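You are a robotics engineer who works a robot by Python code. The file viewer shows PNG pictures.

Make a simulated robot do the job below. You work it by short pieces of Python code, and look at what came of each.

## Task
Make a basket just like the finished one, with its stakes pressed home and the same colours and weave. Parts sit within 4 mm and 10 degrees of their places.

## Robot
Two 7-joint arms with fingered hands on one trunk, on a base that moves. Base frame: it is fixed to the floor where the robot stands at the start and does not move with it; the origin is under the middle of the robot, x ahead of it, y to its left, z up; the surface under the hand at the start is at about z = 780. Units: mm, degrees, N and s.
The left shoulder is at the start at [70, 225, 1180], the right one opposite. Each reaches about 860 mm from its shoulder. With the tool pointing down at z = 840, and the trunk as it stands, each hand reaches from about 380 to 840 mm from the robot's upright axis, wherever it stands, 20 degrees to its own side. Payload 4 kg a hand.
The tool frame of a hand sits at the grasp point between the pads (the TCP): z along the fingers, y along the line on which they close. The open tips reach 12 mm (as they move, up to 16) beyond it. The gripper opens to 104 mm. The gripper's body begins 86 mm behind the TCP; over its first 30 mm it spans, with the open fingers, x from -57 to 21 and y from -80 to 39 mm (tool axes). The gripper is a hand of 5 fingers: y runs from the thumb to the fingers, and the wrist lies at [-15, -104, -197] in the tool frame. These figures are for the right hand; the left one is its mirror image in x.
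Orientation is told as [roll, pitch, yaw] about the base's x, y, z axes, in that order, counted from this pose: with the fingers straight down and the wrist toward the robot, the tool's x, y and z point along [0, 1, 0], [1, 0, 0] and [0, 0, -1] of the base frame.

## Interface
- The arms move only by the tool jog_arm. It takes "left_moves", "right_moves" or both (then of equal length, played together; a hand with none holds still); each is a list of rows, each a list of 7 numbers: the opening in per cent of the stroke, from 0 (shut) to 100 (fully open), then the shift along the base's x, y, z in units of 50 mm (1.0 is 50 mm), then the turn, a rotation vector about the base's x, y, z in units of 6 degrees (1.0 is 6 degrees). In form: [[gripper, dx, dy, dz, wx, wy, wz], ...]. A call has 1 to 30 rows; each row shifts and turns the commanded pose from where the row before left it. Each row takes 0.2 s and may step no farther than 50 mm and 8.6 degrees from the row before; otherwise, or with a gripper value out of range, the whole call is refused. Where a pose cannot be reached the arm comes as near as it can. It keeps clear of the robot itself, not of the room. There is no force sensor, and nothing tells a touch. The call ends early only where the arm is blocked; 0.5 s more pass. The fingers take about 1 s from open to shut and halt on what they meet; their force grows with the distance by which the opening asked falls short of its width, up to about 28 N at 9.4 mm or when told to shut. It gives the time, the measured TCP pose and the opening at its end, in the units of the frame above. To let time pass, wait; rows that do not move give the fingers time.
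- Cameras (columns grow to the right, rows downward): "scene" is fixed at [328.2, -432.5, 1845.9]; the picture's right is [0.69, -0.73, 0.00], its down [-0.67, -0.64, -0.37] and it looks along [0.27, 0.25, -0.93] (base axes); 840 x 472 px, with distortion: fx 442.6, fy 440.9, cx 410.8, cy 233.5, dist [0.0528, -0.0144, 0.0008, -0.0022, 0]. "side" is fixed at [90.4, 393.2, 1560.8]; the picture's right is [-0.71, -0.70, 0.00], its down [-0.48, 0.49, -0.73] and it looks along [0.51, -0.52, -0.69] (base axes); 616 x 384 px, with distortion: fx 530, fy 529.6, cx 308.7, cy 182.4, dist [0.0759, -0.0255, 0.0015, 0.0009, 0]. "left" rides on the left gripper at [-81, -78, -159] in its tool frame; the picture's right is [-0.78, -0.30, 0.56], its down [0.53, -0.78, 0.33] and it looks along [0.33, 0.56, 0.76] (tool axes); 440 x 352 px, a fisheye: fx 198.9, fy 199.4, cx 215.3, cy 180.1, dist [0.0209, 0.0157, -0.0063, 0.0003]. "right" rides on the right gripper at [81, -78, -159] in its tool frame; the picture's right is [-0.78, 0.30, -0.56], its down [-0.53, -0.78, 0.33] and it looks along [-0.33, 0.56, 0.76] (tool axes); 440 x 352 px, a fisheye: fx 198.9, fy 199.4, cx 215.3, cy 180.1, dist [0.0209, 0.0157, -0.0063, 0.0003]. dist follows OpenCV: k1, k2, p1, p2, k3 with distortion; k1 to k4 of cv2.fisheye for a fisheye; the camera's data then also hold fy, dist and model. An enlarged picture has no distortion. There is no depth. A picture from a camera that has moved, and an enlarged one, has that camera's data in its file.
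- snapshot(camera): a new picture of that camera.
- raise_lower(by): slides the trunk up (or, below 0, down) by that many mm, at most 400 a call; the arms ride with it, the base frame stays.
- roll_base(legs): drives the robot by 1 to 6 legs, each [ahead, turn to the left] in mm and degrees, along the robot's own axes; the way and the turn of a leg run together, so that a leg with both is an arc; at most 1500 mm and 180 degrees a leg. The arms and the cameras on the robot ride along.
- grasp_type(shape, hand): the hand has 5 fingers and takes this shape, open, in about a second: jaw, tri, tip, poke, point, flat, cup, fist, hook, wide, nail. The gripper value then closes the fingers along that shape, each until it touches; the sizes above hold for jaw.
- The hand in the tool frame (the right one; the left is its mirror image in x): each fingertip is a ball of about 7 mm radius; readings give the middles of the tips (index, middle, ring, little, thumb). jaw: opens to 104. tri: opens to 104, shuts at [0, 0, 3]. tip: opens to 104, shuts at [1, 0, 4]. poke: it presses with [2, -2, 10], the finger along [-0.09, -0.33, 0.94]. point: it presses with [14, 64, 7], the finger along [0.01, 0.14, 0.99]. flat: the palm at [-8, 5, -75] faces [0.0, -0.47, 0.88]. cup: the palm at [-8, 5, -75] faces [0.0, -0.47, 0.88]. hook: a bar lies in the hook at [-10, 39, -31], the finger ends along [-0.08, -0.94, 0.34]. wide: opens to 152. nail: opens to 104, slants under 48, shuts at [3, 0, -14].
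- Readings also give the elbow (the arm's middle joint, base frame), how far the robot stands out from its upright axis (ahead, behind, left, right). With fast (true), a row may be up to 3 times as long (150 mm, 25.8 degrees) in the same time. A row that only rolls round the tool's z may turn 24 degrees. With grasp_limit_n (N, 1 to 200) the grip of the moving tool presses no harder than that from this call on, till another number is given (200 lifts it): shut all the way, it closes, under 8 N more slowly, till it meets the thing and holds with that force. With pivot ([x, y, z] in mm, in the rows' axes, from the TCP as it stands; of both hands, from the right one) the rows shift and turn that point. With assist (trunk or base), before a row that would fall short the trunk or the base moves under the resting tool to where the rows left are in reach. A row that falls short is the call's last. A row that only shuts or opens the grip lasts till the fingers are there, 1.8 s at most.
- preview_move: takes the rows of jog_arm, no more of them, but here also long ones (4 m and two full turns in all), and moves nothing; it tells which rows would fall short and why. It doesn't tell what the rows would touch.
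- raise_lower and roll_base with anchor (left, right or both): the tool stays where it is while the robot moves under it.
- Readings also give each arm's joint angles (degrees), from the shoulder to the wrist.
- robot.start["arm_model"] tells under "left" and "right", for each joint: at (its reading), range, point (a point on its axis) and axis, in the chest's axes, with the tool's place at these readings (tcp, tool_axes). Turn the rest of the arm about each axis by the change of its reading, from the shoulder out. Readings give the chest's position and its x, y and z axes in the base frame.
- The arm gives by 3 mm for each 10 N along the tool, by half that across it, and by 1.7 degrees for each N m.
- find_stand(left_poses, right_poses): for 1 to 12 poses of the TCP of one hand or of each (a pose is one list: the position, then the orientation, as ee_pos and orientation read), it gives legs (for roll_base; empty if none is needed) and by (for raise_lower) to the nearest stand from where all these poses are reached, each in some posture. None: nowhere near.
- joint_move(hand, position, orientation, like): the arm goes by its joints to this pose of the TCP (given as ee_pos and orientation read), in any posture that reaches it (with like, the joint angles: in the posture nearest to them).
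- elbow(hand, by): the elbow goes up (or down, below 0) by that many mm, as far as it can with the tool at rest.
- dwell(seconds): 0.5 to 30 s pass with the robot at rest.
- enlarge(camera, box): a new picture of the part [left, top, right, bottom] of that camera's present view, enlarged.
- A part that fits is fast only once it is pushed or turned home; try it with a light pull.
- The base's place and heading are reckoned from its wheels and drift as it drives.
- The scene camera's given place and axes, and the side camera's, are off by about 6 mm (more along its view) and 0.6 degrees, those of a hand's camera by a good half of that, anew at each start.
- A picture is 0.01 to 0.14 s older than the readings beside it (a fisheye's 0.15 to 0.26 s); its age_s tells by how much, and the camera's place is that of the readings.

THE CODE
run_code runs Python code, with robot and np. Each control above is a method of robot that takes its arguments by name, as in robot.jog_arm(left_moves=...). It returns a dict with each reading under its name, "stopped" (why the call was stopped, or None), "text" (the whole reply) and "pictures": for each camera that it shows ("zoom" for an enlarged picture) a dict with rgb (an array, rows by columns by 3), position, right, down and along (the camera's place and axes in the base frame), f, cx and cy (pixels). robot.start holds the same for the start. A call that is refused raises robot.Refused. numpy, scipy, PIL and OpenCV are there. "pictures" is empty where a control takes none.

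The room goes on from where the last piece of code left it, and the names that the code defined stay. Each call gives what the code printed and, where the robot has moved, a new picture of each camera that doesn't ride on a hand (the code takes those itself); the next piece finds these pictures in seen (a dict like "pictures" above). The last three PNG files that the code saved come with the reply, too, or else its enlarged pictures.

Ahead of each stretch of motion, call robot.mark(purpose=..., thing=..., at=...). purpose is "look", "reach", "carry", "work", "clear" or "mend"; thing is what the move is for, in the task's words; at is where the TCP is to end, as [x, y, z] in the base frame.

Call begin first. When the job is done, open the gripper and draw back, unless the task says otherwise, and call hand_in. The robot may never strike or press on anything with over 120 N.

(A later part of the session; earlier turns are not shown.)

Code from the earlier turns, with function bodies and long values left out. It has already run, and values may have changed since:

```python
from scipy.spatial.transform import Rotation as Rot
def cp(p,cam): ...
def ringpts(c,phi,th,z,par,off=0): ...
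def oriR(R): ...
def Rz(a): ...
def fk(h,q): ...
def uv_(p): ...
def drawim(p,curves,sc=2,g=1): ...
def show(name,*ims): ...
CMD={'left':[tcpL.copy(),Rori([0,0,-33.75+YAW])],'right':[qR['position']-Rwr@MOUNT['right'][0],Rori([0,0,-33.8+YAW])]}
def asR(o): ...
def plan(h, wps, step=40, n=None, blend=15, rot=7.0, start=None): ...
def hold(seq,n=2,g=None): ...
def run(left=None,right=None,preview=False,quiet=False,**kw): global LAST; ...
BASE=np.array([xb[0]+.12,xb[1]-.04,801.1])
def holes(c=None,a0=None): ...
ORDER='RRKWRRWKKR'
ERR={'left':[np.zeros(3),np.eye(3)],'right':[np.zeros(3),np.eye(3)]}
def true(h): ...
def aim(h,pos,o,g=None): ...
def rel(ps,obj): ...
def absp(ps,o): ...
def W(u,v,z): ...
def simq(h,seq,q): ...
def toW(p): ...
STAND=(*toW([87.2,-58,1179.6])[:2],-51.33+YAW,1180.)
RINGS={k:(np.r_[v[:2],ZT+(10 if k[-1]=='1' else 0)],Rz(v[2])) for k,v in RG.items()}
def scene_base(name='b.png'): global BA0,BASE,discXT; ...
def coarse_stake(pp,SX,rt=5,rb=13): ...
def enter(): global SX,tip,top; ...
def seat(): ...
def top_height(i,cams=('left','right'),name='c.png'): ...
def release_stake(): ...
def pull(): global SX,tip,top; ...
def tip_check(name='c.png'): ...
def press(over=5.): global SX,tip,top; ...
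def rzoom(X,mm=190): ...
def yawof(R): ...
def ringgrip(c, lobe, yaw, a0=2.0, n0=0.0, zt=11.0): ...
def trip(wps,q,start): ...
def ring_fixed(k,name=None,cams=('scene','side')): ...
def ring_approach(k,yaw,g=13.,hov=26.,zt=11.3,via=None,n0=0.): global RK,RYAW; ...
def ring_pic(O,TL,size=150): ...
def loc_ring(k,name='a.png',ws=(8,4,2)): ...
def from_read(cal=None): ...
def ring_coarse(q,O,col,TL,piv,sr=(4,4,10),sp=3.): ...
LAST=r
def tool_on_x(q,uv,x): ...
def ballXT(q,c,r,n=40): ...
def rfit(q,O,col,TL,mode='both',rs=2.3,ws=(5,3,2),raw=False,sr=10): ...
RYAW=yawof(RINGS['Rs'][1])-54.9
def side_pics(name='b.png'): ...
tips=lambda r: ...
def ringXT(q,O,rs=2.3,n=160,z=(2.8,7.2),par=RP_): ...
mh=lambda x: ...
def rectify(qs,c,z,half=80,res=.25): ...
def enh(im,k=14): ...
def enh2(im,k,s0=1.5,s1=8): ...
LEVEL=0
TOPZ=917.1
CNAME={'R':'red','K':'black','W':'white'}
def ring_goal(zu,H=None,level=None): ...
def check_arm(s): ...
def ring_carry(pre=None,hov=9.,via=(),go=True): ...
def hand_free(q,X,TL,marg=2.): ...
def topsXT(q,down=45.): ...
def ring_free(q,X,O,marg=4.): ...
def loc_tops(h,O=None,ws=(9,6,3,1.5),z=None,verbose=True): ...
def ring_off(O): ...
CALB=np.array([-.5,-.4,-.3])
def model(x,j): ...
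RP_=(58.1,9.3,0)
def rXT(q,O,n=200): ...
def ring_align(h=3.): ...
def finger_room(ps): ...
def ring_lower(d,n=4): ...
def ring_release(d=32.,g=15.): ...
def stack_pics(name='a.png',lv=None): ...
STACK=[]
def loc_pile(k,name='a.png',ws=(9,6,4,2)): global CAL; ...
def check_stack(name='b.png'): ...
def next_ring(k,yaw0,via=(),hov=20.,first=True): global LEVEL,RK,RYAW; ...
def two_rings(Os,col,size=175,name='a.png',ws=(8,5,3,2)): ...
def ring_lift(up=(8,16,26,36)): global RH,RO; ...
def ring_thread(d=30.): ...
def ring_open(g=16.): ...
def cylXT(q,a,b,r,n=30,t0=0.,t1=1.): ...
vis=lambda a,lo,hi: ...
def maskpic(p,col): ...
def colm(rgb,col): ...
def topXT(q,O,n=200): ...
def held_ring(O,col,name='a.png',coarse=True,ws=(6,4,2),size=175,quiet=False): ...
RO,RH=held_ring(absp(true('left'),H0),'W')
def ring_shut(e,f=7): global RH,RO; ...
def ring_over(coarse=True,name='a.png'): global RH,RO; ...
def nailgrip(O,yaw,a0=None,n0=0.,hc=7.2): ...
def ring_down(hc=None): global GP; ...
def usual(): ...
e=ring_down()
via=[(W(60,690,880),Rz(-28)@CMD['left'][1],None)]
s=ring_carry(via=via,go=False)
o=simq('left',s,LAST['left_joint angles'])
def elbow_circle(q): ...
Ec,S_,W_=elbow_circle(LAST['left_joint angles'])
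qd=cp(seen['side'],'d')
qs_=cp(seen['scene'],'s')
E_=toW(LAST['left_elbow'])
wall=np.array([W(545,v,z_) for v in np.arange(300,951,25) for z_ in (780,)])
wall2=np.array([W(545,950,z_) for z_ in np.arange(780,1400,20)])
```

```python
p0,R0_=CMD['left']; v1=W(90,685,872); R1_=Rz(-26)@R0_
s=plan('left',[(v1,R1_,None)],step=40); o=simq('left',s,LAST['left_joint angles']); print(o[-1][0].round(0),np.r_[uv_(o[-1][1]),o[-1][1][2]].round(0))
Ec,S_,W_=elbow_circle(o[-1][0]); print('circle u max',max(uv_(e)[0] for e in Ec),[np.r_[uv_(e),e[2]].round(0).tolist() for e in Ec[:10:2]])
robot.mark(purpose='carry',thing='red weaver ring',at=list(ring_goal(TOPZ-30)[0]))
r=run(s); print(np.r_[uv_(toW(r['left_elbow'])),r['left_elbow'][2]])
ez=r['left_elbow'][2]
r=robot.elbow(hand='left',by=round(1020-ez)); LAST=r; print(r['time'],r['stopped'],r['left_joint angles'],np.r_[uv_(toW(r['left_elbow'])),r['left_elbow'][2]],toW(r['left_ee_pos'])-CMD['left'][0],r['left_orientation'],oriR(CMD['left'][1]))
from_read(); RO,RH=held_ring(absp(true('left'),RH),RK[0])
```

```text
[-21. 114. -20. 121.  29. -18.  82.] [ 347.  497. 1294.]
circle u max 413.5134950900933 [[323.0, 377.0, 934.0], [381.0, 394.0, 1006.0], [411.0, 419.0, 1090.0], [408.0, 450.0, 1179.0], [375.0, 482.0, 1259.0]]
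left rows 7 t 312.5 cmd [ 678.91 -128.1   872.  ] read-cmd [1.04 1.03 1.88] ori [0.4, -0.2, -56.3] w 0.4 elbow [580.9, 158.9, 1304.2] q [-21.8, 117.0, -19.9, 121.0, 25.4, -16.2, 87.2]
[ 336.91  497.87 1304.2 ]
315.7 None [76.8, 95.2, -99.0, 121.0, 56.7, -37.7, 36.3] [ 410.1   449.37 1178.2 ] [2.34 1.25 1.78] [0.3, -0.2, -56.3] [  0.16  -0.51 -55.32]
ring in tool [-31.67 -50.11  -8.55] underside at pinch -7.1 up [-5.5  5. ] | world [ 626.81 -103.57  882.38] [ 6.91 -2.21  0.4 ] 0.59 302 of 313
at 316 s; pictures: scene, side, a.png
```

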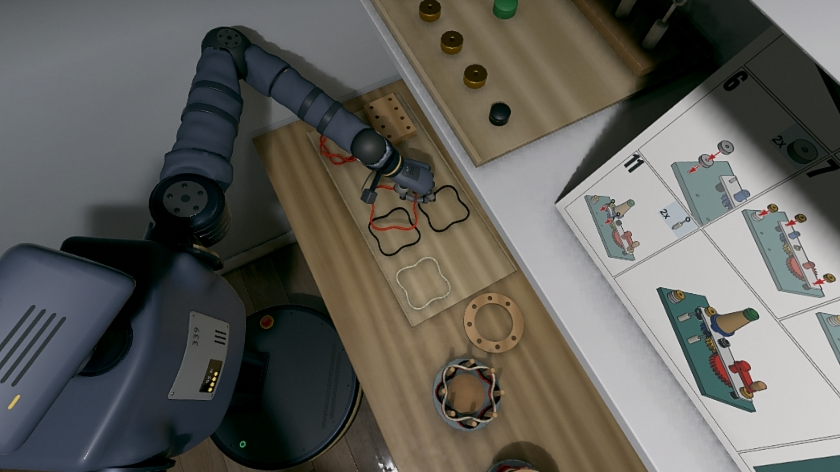

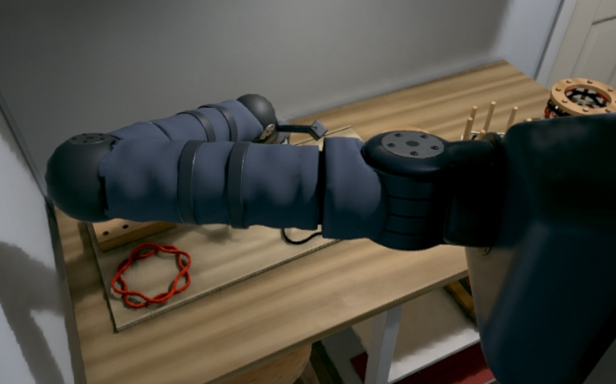

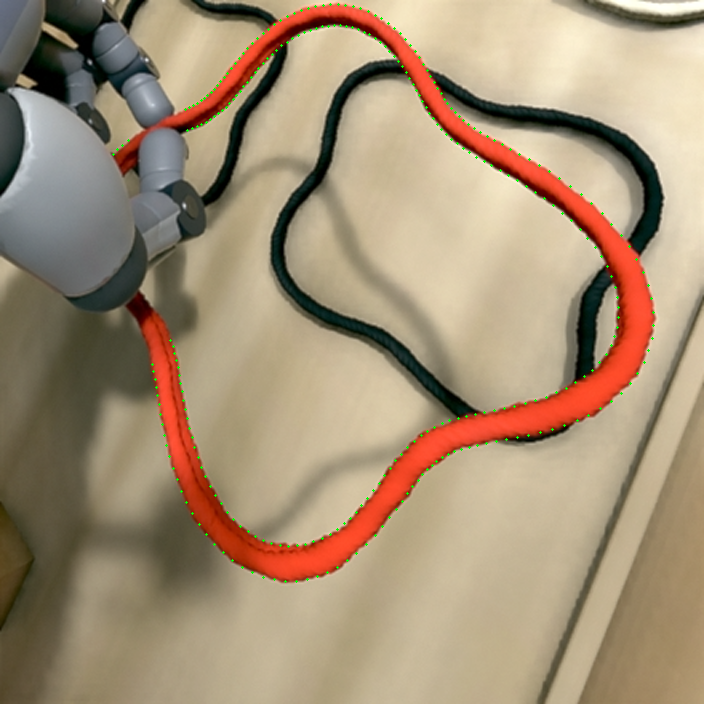

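```python
print(r['text'][:300])
s=ring_carry(go=False); o=simq('left',s,LAST['left_joint angles'])
for q_,e_ in o[::2]: print(q_.round(0),np.r_[uv_(e_),e_[2]].round(0))
print(run(s,preview=True)['text'])
```

```text
time: 315.7
left_ee_pos: [679.7, -134.3, 873.8]
left_orientation: [0.3, -0.2, -56.3]
left_width: 0.4
left_shape: nail
left_fingertips: [[-4.1, 5.4, -14.6], [7.9, -2.2, -59.2], [25.5, -4.5, -65.6], [37.1, -5.9, -70.1], [-2.8, -10.4, -15.5]]
left_joint angles: [76.8, 95.2, -99.0, 121.0, 56.7, -37.7, 3
rows 15 elbow u max 405 z min 1133 q4 max 123 q6 min -47 end [ 81.  20. -90.  74.  88. -43.   1.]
lowest near the stakes 8.099999975934338
[ 77.  94. -99. 122.  55. -38.  39.] [ 405.  456. 1177.]
[ 78.  86. -98. 123.  56. -42.  39.] [ 378.  492. 1169.]
[ 81.  75. -96. 121.  58. -45.  39.] [ 334.  536. 1161.]
[ 83.  63. -95. 116.  62. -47.  37.] [ 278.  573. 1157.]
[ 84.  52. -94. 109.  67. -47.  33.] [ 214.  598. 1157.]
[ 84.  39. -93.  97.  75. -44.  23.] [ 144.  610. 1152.]
[ 83.  26. -91.  82.  85. -43.   7.] [  71.  605. 1143.]
[ 81.  20. -90.  74.  88. -43.   1.] [  35.  596. 1133.]
every row is in reach
left fingertips at the last pose, as now bent (base frame): [[443.0, -573.0, 934.0], [462.0, -567.0, 977.0], [480.0, -568.0, 982.0], [492.0, -570.0, 985.0], [448.0, -558.0, 934.0]]
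at 316 s; pictures: scene, side
```

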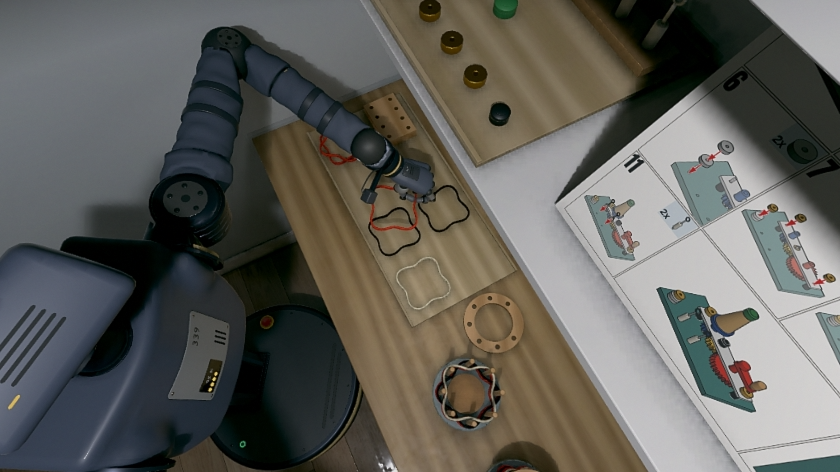

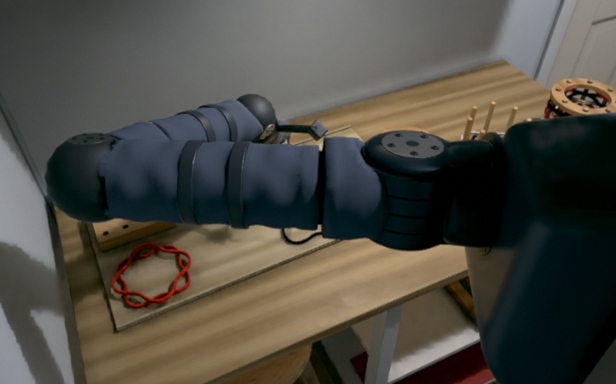

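```python
ring_carry(); print(LAST['left_joint angles'],LAST['left_elbow']); ring_over(name='b.png')
```

```text
rows 15 elbow u max 405 z min 1133 q4 max 123 q6 min -47 end [ 81.  20. -90.  74.  88. -43.   1.]
lowest near the stakes 8.099999975934338
319.3 [[-4.1, 5.4, -14.6], [-2.8, -10.4, -15.5]] 0.3
[82.2, 19.6, -91.0, 74.1, 88.7, -42.8, 1.2] [575.5, -159.0, 1134.3]
left err [-1.02  0.08 -3.1 ] [0.21 0.04 0.06] 0.24 168 of 186
right err [-0.33  0.64 -1.24] [-0.   -0.1  -0.04] 0.35 194 of 203
ring off [x,y,height over tops | lean x,y | turn] [ 0.26  1.45  5.99  0.26 -0.95 -1.95] 0.39 836 left alone [ 0.4  1.4  5.8  0.8 -1.2 -1.9] in tool [-29.8 -51.   -9.6] [-5.1  5.6]
at 319 s; pictures: scene, side, b.png
```

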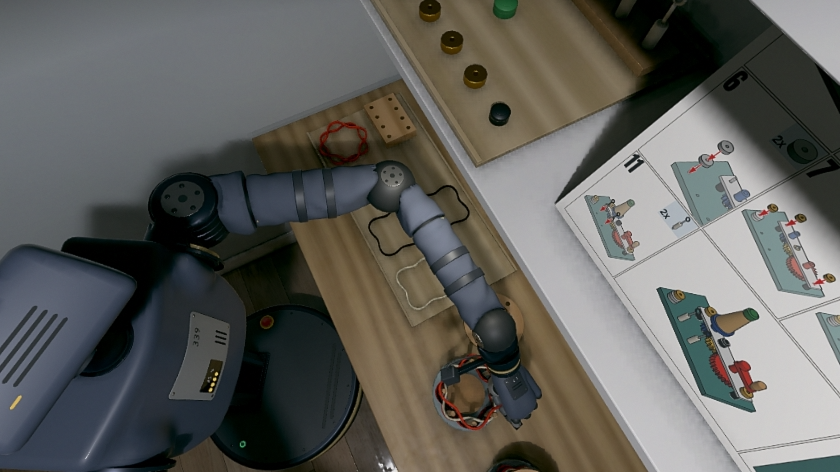

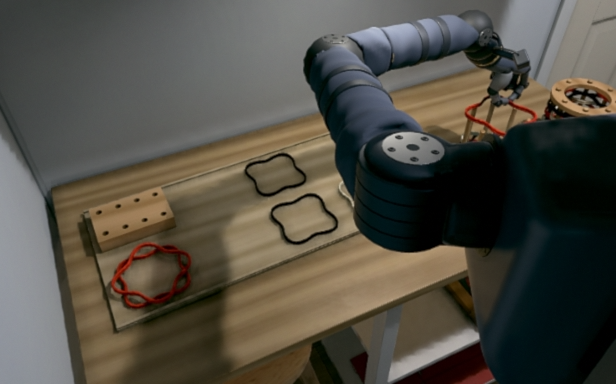

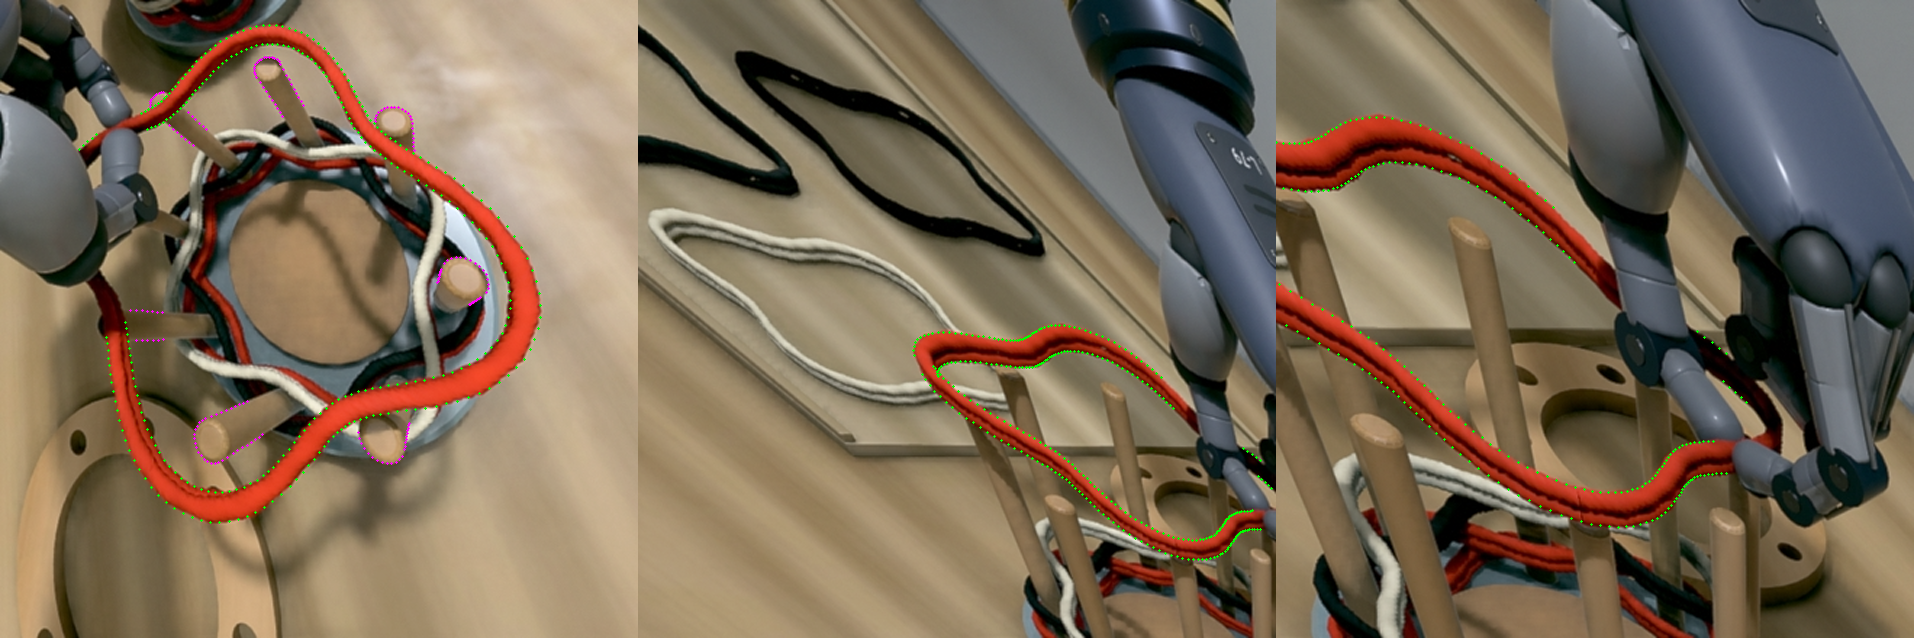

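```python
if ring_thread(): ring_open()
```

```text
{'thumb': 6.2, 'index': 4.9, 'middle': 8.2, 'ring': 11.0, 'little': 19.3}
321.0 [[-4.1, 5.4, -14.6], [-2.8, -10.4, -15.5]]
left err [0.73 0.1  1.39] [ 0.4  -0.15  0.01] 0.21 167 of 191
right err [-0.62  0.44 -0.91] [ 0.03 -0.04 -0.02] 0.35 197 of 247
ring off [x,y,height over tops | lean x,y | turn] [  1.67  -0.93 -22.07  -4.49   3.17  -0.52] 1.03 214 left alone [  1.8  -0.7 -23.4  -2.7   0.9  -0.5] in tool [-30.  -49.8 -12.8] [-10.    3.2]
at 321 s; pictures: scene, side, a.png
```

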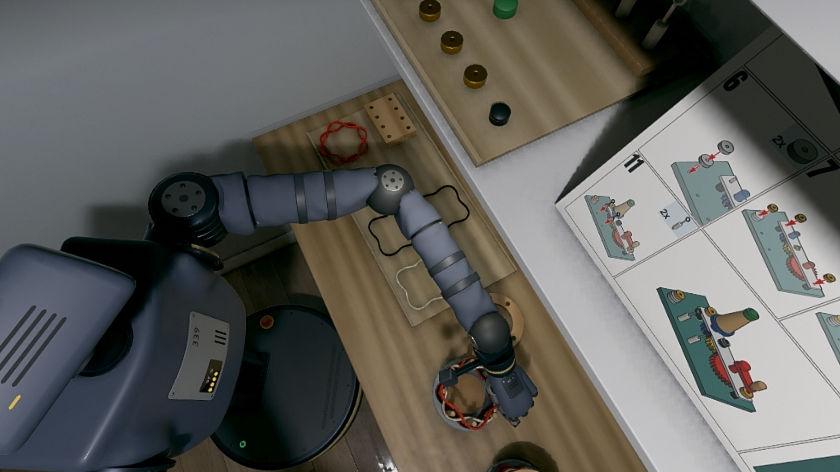

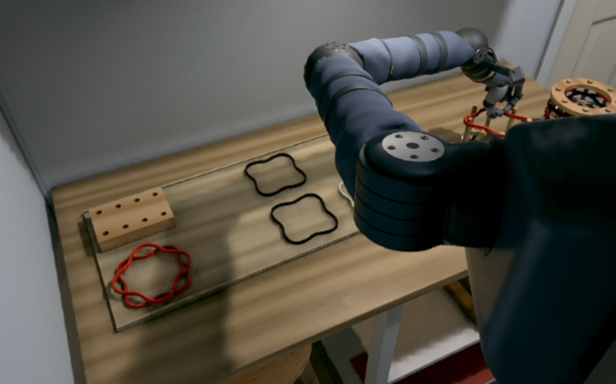

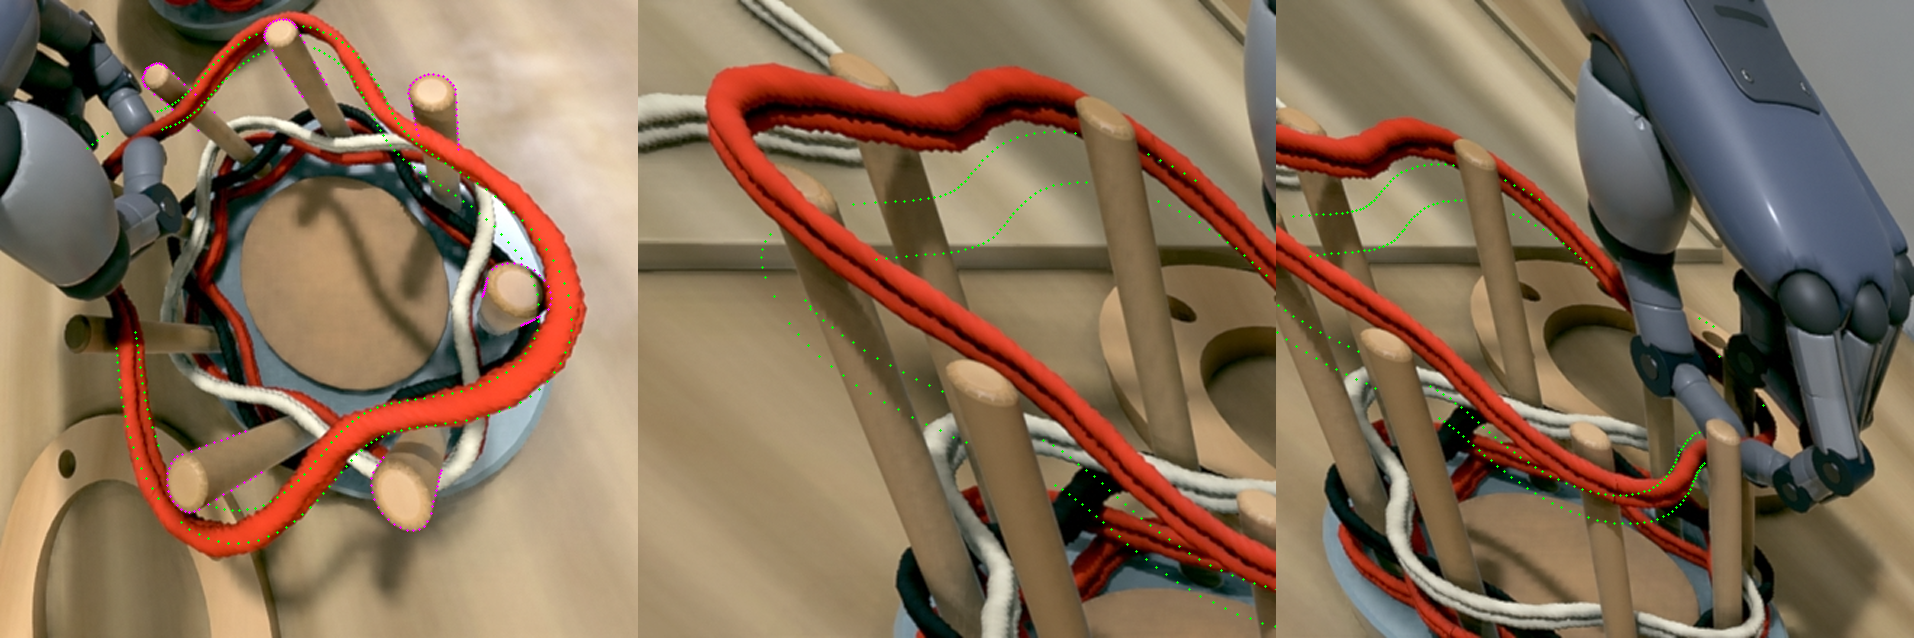

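```python
TL=true('left'); piv=TL[0]+TL[1]@[-3,-2,-12]; H6=holes()[6]; d=np.r_[(H6-piv)[:2],0]; d/=np.linalg.norm(d); ax=np.cross(d,[0,0,1.])
Og=(np.r_[BASE[:2],TOPZ-28],Rz(yawof(RO[1]))); Rr=Rot.from_rotvec(ax*np.radians(13)).as_matrix(); Og=(piv+Rr@(Og[0]-piv),Rr@Og[1]); RH=rel(TL,Og)
ring_over(coarse=True)
def ring_gaps(O):
    c=ringpts((0,0),0,np.linspace(0,2*np.pi,720),2.5,RP_)@O[1].T+O[0]; out=[]
    for h in holes(): dd=np.linalg.norm(c[:,:2]-h[:2],axis=1); i=dd.argmin(); out.append((round(float(dd[i]-4.95-2.3),1),round(float(c[i,2]-2.5-TOPZ),1)))
    return out
print(ring_gaps(RO))
```

```text
left err [0.67 0.14 1.31] [ 0.4  -0.09 -0.04] 0.26 145 of 157
right err [-0.59  0.51 -0.94] [ 0.02 -0.04 -0.02] 0.33 188 of 224
ring off [x,y,height over tops | lean x,y | turn] [  0.76  -0.1  -14.18   7.31  -9.4    0.93] 0.61 639 left alone [  0.8  -0.1 -14.2   7.5  -9.3   0.9] in tool [-31.7 -49.6 -20.6] [ 4.1 13. ]
[(2.5, -12.8), (1.4, -20.9), (1.6, -28.2), (2.1, -21.7), (1.5, -14.8), (3.5, -7.2), (-0.5, -0.3), (3.1, -6.3)]
at 321 s; pictures: a.png
```

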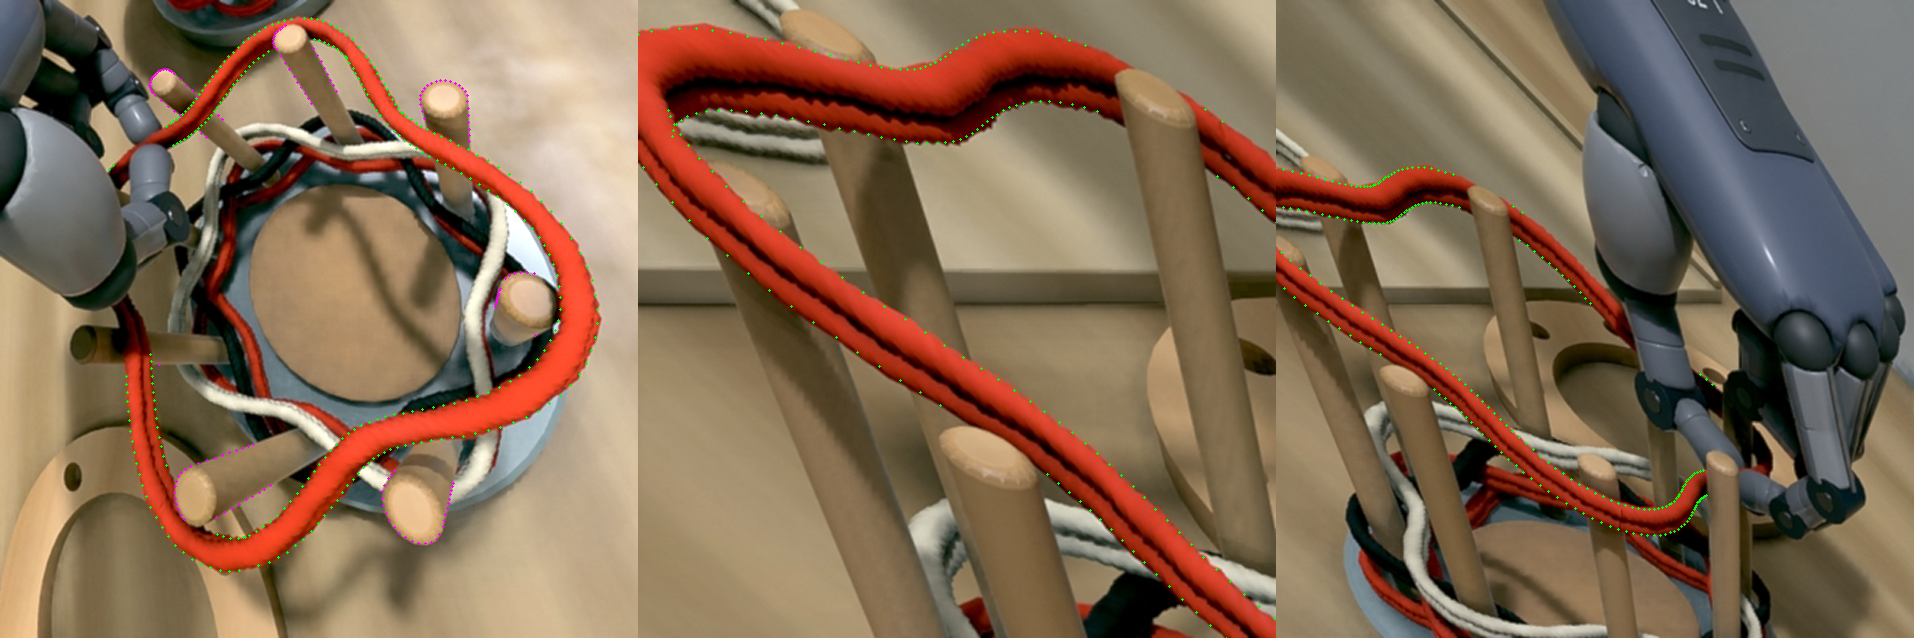

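```python
p0,R0_=CMD['left']; d=np.r_[(holes()[6]-BASE)[:2],0]/58.1; p1=p0+[0,0,22]+d*1.5
robot.mark(purpose='mend',thing='red weaver ring',at=list(p1))
r=run(hold(plan('left',[(p1,None,None)],n=4),2),quiet=True); print(r['time'],tips(r))
RH=(RH[0]*.5+np.array([-29.8,-51,-9.6])*.5,Rot.from_rotvec(np.radians([-3.7,4.6,0])).as_matrix()@RH[1]); print(np.degrees(RH[1][:2,2]))
ERR['left'][0]=toW(LAST['left_ee_pos'])+CALB-CMD['left'][0]; RO,RH=held_ring(absp(true('left'),RH),'R',name=None)
ring_over(coarse=False); print(ring_gaps(RO))
```

```text
322.3 [[-4.1, 5.4, -14.6], [-1.8, -10.6, -15.6]]
[-0.38  9.39]
ring in tool [-29.73 -51.29 -10.66] underside at pinch -7.0 up [-4.4  6.4] | world [ 437.09 -508.15  913.41] [  0.44   1.12 -47.63] 0.52 296 of 309
left err [ 0.11 -0.13  0.12] [ 0.32 -0.09  0.05] 0.25 157 of 177
right err [-0.42  0.35 -1.17] [ 0.   -0.06 -0.03] 0.31 187 of 228
ring off [x,y,height over tops | lean x,y | turn] [ 0.22  1.25 -3.66  0.08 -1.    0.25] 0.58 668 left alone [ 0.3  1.2 -3.6  0.5 -1.1  0.3] in tool [-29.9 -51.3 -10.7] [-4.8  6.5]
[(3.0, -3.0), (1.8, -3.8), (1.2, -4.6), (3.3, -4.5), (1.1, -4.4), (2.2, -3.6), (2.8, -2.7), (0.8, -2.8)]
at 322 s; pictures: scene, side, a.png
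```

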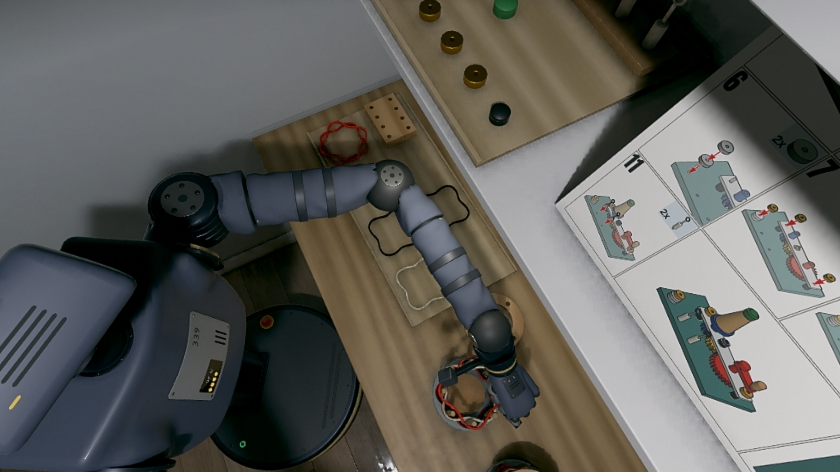

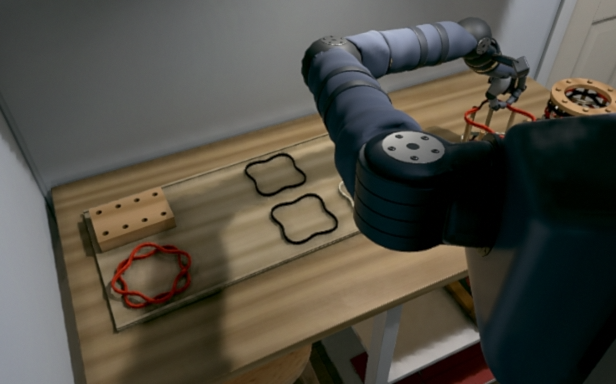

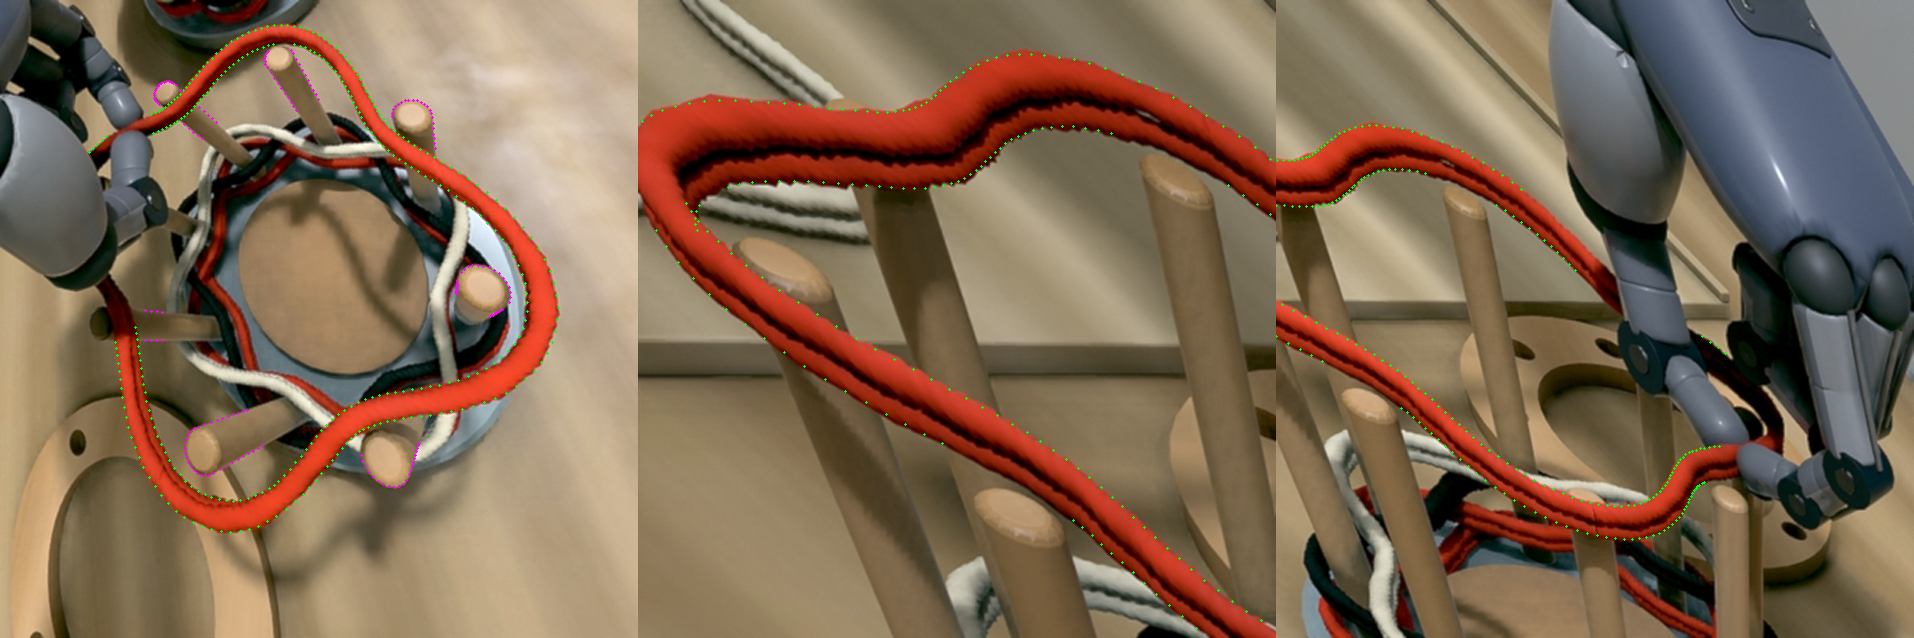

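```python
ring_lower(30,4); o=ring_off(RO)
if abs(o[2]+30)<4.5 and np.abs(o[3:5]).max()<3: ring_open()
```

```text
323.6 [[-4.1, 5.4, -14.6], [-1.8, -10.6, -15.6]]
left err [1.16 0.6  1.42] [ 0.42 -0.27 -0.2 ] 0.21 174 of 194
right err [-0.48  0.42 -1.22] [-0.   -0.09 -0.04] 0.3 201 of 250
ring off [x,y,height over tops | lean x,y | turn] [  0.58   0.54 -27.46   1.91  -0.65   0.53] 0.59 625 left alone [  0.7   0.6 -27.4   2.4  -0.7   0.5] in tool [-30.6 -50.8 -11.8] [-2.6  6.6]
325.0 [[-3.4, 15.2, -14.2], [-3.1, -17.4, -15.0]]
at 325 s; pictures: scene, side, a.png, b.png
```

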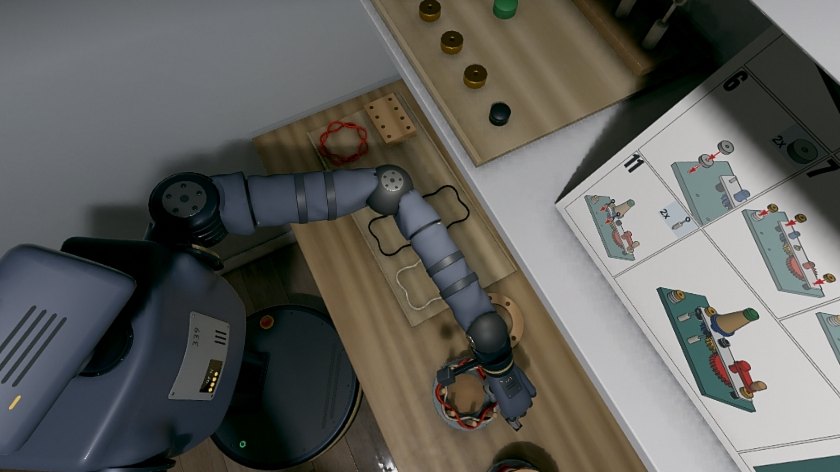

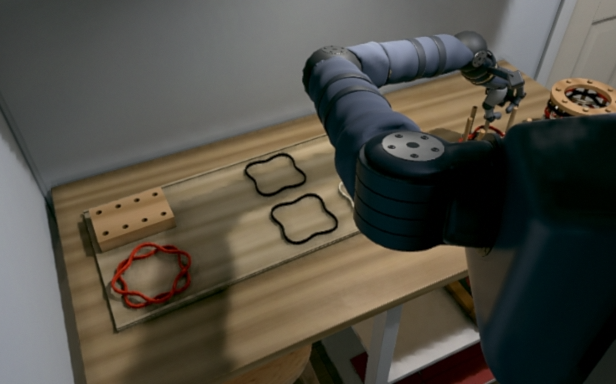

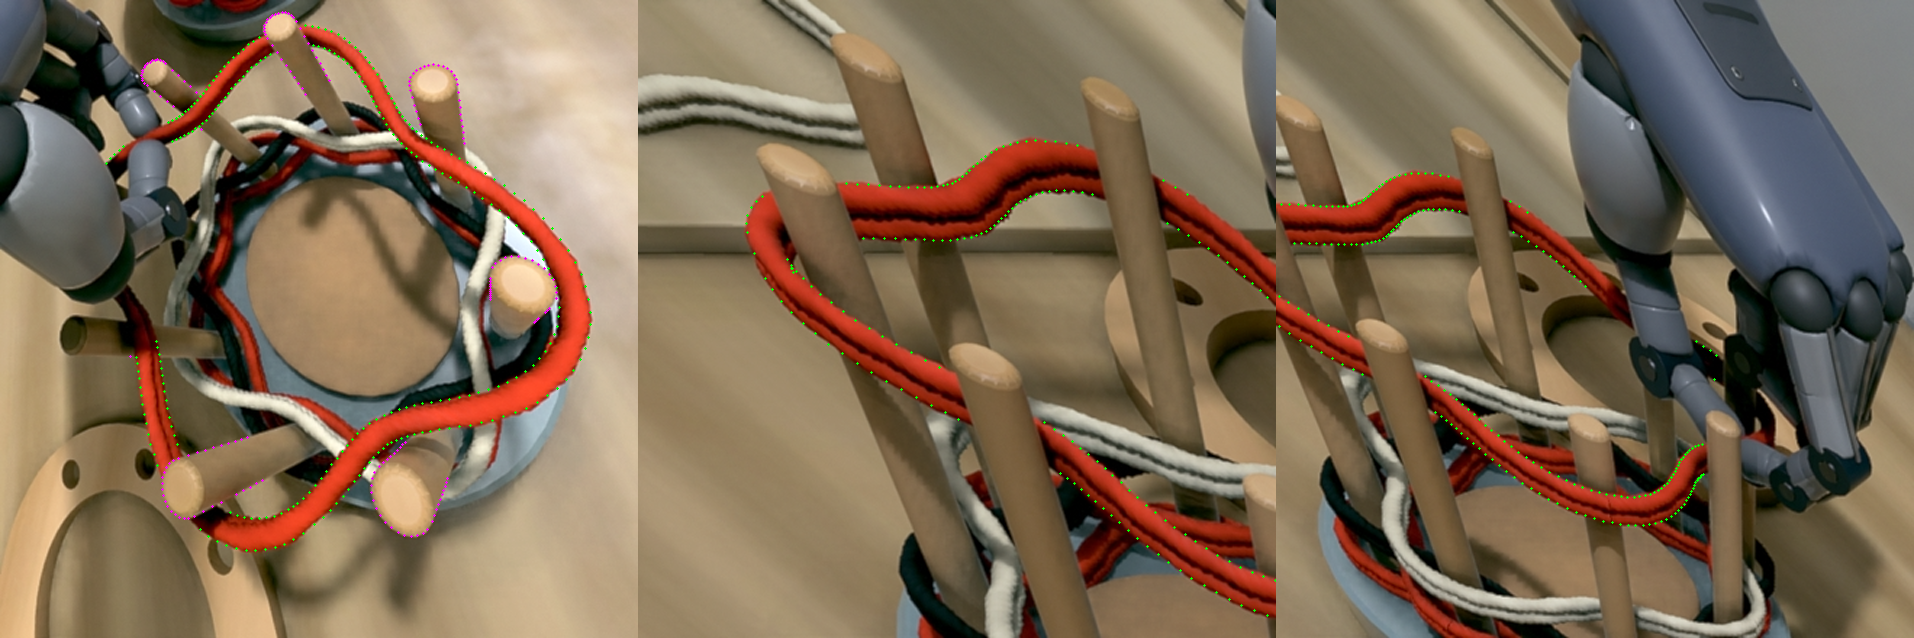

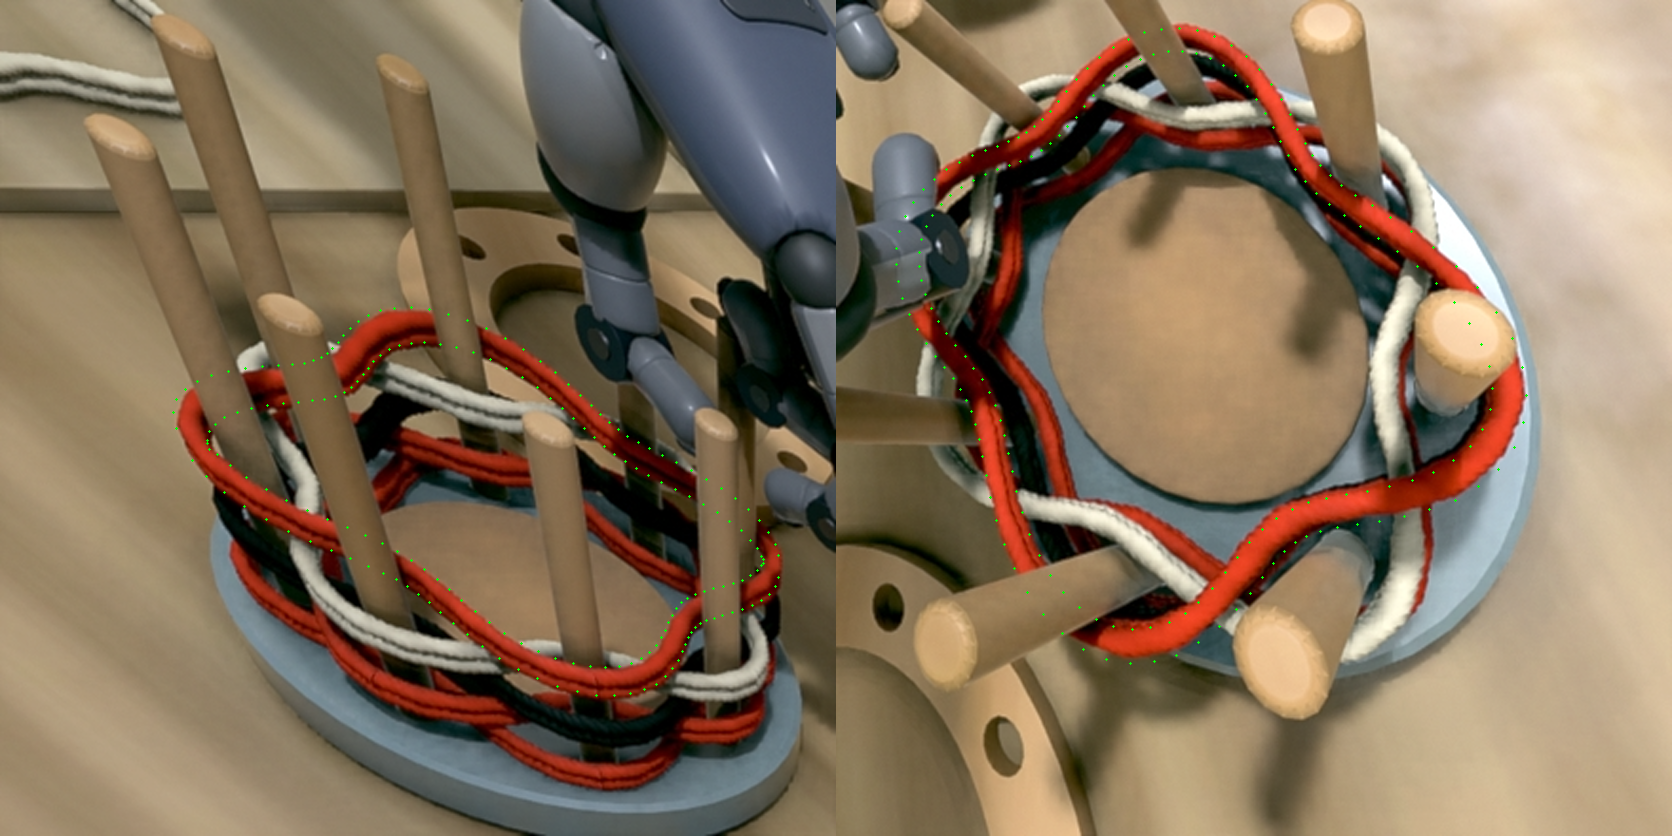

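```python
def sim_to(k,yaw,via,q,start,show_=True):
    gp=nailgrip(RINGS[k],yaw); p0,R0_=start; d=gp[:2]-BASE[:2]; D=np.linalg.norm(d); dR=Rot.from_matrix(asR(yaw)@R0_.T).as_rotvec(); part=lambda f:Rot.from_rotvec(dR*f).as_matrix()@R0_
    wps=[(np.r_[p0[:2],928],None,None),(np.r_[BASE[:2]+d/D*150,930.],part(.3),None)]+[(v,part(f),None) for v,f in via]+[(gp+[0,0,46],yaw,None),(gp,yaw,None)]
    s=plan('left',wps,step=44,blend=18,start=(p0,R0_,16.)); o=simq('left',s,q)
    for q_,e_ in o[::3]+[o[-1]]: print(q_.round(0),np.r_[uv_(e_),e_[2]].round(0))
    print('q4 max',max(x[0][3] for x in o),'q2 max',max(x[0][1] for x in o),'u max',max(uv_(x[1])[0] for x in o))
st=tuple(CMD['left']); qlow=simq('left',[(*st,0)]*3,[55,11,-47,78,52,-68,-4])[-1][0]
via=[(W(60,700,880),.7),(W(280,700,865),.95)]
print('present'); sim_to('Rb1',16.9,via,LAST['left_joint angles'],st)
print('low'); sim_to('Rb1',16.9,via,qlow,st)
print('low, Rb0'); sim_to('Rb0',-28.1,[(W(60,700,880),1.1),(W(280,720,865),1.25)],qlow,st)
```

```text
present
[ 80.  20. -93.  75.  83. -38.   5.] [  38.  595. 1122.]
[ 85.  33. -95.  98.  64. -44.  39.] [ 110.  610. 1153.]
[ 83.  50. -94. 122.  46. -60.  69.] [ 205.  600. 1150.]
[ 80.  66. -95. 129.  39. -66.  80.] [ 292.  564. 1151.]
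[ 77.  80. -96. 128.  37. -67.  88.] [ 354.  517. 1160.]
[ 75.  93. -98. 125.  37. -65.  93.] [ 403.  458. 1177.]
[  73.  106. -100.  120.   39.  -61.   95.] [ 433.  397. 1197.]
[  70.  119. -107.  114.   37.  -46.   93.] [ 449.  326. 1222.]
[  74.  117. -120.  107.   28.  -38.  101.] [ 449.  332. 1206.]
[  74.  117. -120.  107.   28.  -38.  101.] [ 449.  332. 1206.]
q4 max 129.5439255340304 q2 max 120.32246878998448 u max 449.8393266341965
low
[ 53.  11. -47.  75.  54. -65.  -8.] [ 19. 534. 995.]
[ 48.  21. -44.  98.  46. -74.  14.] [ 81. 542. 982.]
[ 37.  34. -38. 122.  35. -86.  38.] [173. 527. 964.]
[ 24.  48. -27. 129.  32. -87.  50.] [267. 500. 978.]
[  7.  60. -13. 127.  31. -83.  63.] [ 342.  467. 1016.]
[-24.  67.  15. 125.  32. -79.  72.] [ 400.  416. 1059.]
[-40.  55.  39. 120.  31. -81.  66.] [ 414.  343. 1033.]
[-52.  42.  55. 114.  33. -71.  53.] [ 414.  255. 1025.]
[-51.  37.  51. 107.  30. -61.  50.] [ 405.  234. 1012.]
[-51.  37.  51. 107.  30. -61.  50.] [ 405.  234. 1012.]
q4 max 129.53104720198357 q2 max 67.4041784867222 u max 415.518808780104
low, Rb0
[ 53.  11. -47.  75.  54. -65.  -8.] [ 19. 534. 994.]
[ 48.  22. -44.  97.  50. -74.   9.] [ 87. 545. 985.]
[ 36.  38. -36. 121.  45. -80.  26.] [198. 530. 976.]
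[ 26.  49. -28. 127.  38. -82.  40.] [269. 507. 987.]
[ 15.  58. -20. 128.  34. -83.  54.] [ 324.  483. 1011.]
[ -0.  67.  -8. 124.  33. -81.  65.] [ 370.  460. 1051.]
[-39.  64.  32. 120.  38. -71.  55.] [ 416.  381. 1063.]
[-51.  51.  51. 110.  49. -58.  26.] [ 426.  299. 1047.]
[-56.  45.  52.  95.  72. -44. -10.] [ 426.  263. 1047.]
[-55.  45.  50.  94.  72. -43. -11.] [ 424.  264. 1043.]
q4 max 127.85724385865569 q2 max 73.12498396659758 u max 429.31801027827436
at 325 s; pictures: none, as the robot has not moved
```

```python
def next_ring(k,yaw0,via=(),hov=20.,elb=None):
    global RK,RYAW,LEVEL,LAST
    p0,R0_=CMD['left']; STACK.append(RK[0]); LEVEL=len(STACK); assert ORDER[LEVEL]==k[0] and ''.join(STACK)==ORDER[:LEVEL]
    up=928-p0[2]; s0=plan('left',[(p0+[0,0,up],None,16.)],n=3 if up>25 else 2)
    RYAW=yaw0+((yawof(RINGS[k][1])-54.9-yaw0+45)%90-45); gp=nailgrip(RINGS[k],RYAW); ERR['left']=[np.array([0,-.7,1.]),np.eye(3)]; g=aim('left',gp+[0,0,hov],RYAW)
    d=gp[:2]-BASE[:2]; D=np.linalg.norm(d); dR=Rot.from_matrix(g[1]@R0_.T).as_rotvec(); part=lambda f:Rot.from_rotvec(dR*f).as_matrix()@R0_
    wps=[(np.r_[BASE[:2]+d/D*150,930.],part(.3),None)]+[(v,part(f),None) for v,f in via]+[(g[0]+[0,0,26],g[1],None),g]
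    s=plan('left',wps,step=44,blend=18,start=s0[-1])
    if elb is None: check_arm(s0+s)
    robot.mark(purpose='clear',thing=CNAME[RK[0]]+' weaver ring',at=list(p0+[0,0,up])); r=run(s0,quiet=True); assert not r['stopped']
    RK=k; robot.mark(purpose='reach',thing=CNAME[k[0]]+' weaver ring',at=list(gp))
    if elb is not None:
        LAST=robot.elbow(hand='left',by=round(elb-r['left_elbow'][2])); print('elbow',LAST['left_elbow'],LAST['left_joint angles']); check_arm(s)
    s=hold(s,3)
    for i in range(0,len(s),30): r=run(s[i:i+30],quiet=True); assert not r['stopped']
    print(r['time'],'yaw',RYAW,tips(r),'elbow',uv_(toW(r['left_elbow'])),r['left_elbow'][2],r['left_joint angles'])
    scene_base(None); check_stack(); loc_pile(k)
next_ring('Rb1',17,via=[(W(60,700,880),.7),(W(280,690,868),.95)],elb=985)
```

```text
elbow [487.4, -173.0, 988.1] [52.3, 5.0, -35.7, 76.1, 48.4, -75.0, -11.3]
rows 24 elbow u max 359 z min 919 q4 max 130 q6 min -95 end [-36.  28.  58. 108.  27. -73.  33.]
333.1 yaw 17.099098188000653 [[-3.4, 15.2, -14.2], [-3.1, -17.4, -15.0]] elbow [379.55 238.62] 974.7 [-42.7, 32.9, 56.6, 107.8, 30.0, -69.5, 39.6]
base moved [-0.01  0.03  0.01] 0.35 153
disc off [-1.48  1.02] 0.39 106
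tops off [[0.1, 0.1], [-0.1, 0.0], [0.0, -0.1], [0.2, 0.8], [0.0, -0.0], [-0.1, 0.0], [-0.1, 0.0], [-0.1, -0.1]]
ring 5 off its place [-0.4 -1.  -0.  -0.1 -0.1 -0.2] 0.58 600
true-cmd [1.89 0.44 1.06] [-0.03  0.43  0.07] true-read [-0.51 -0.77  0.28] 0.42 502 of 570
at 333 s; pictures: scene, side, b.png, a.png
```

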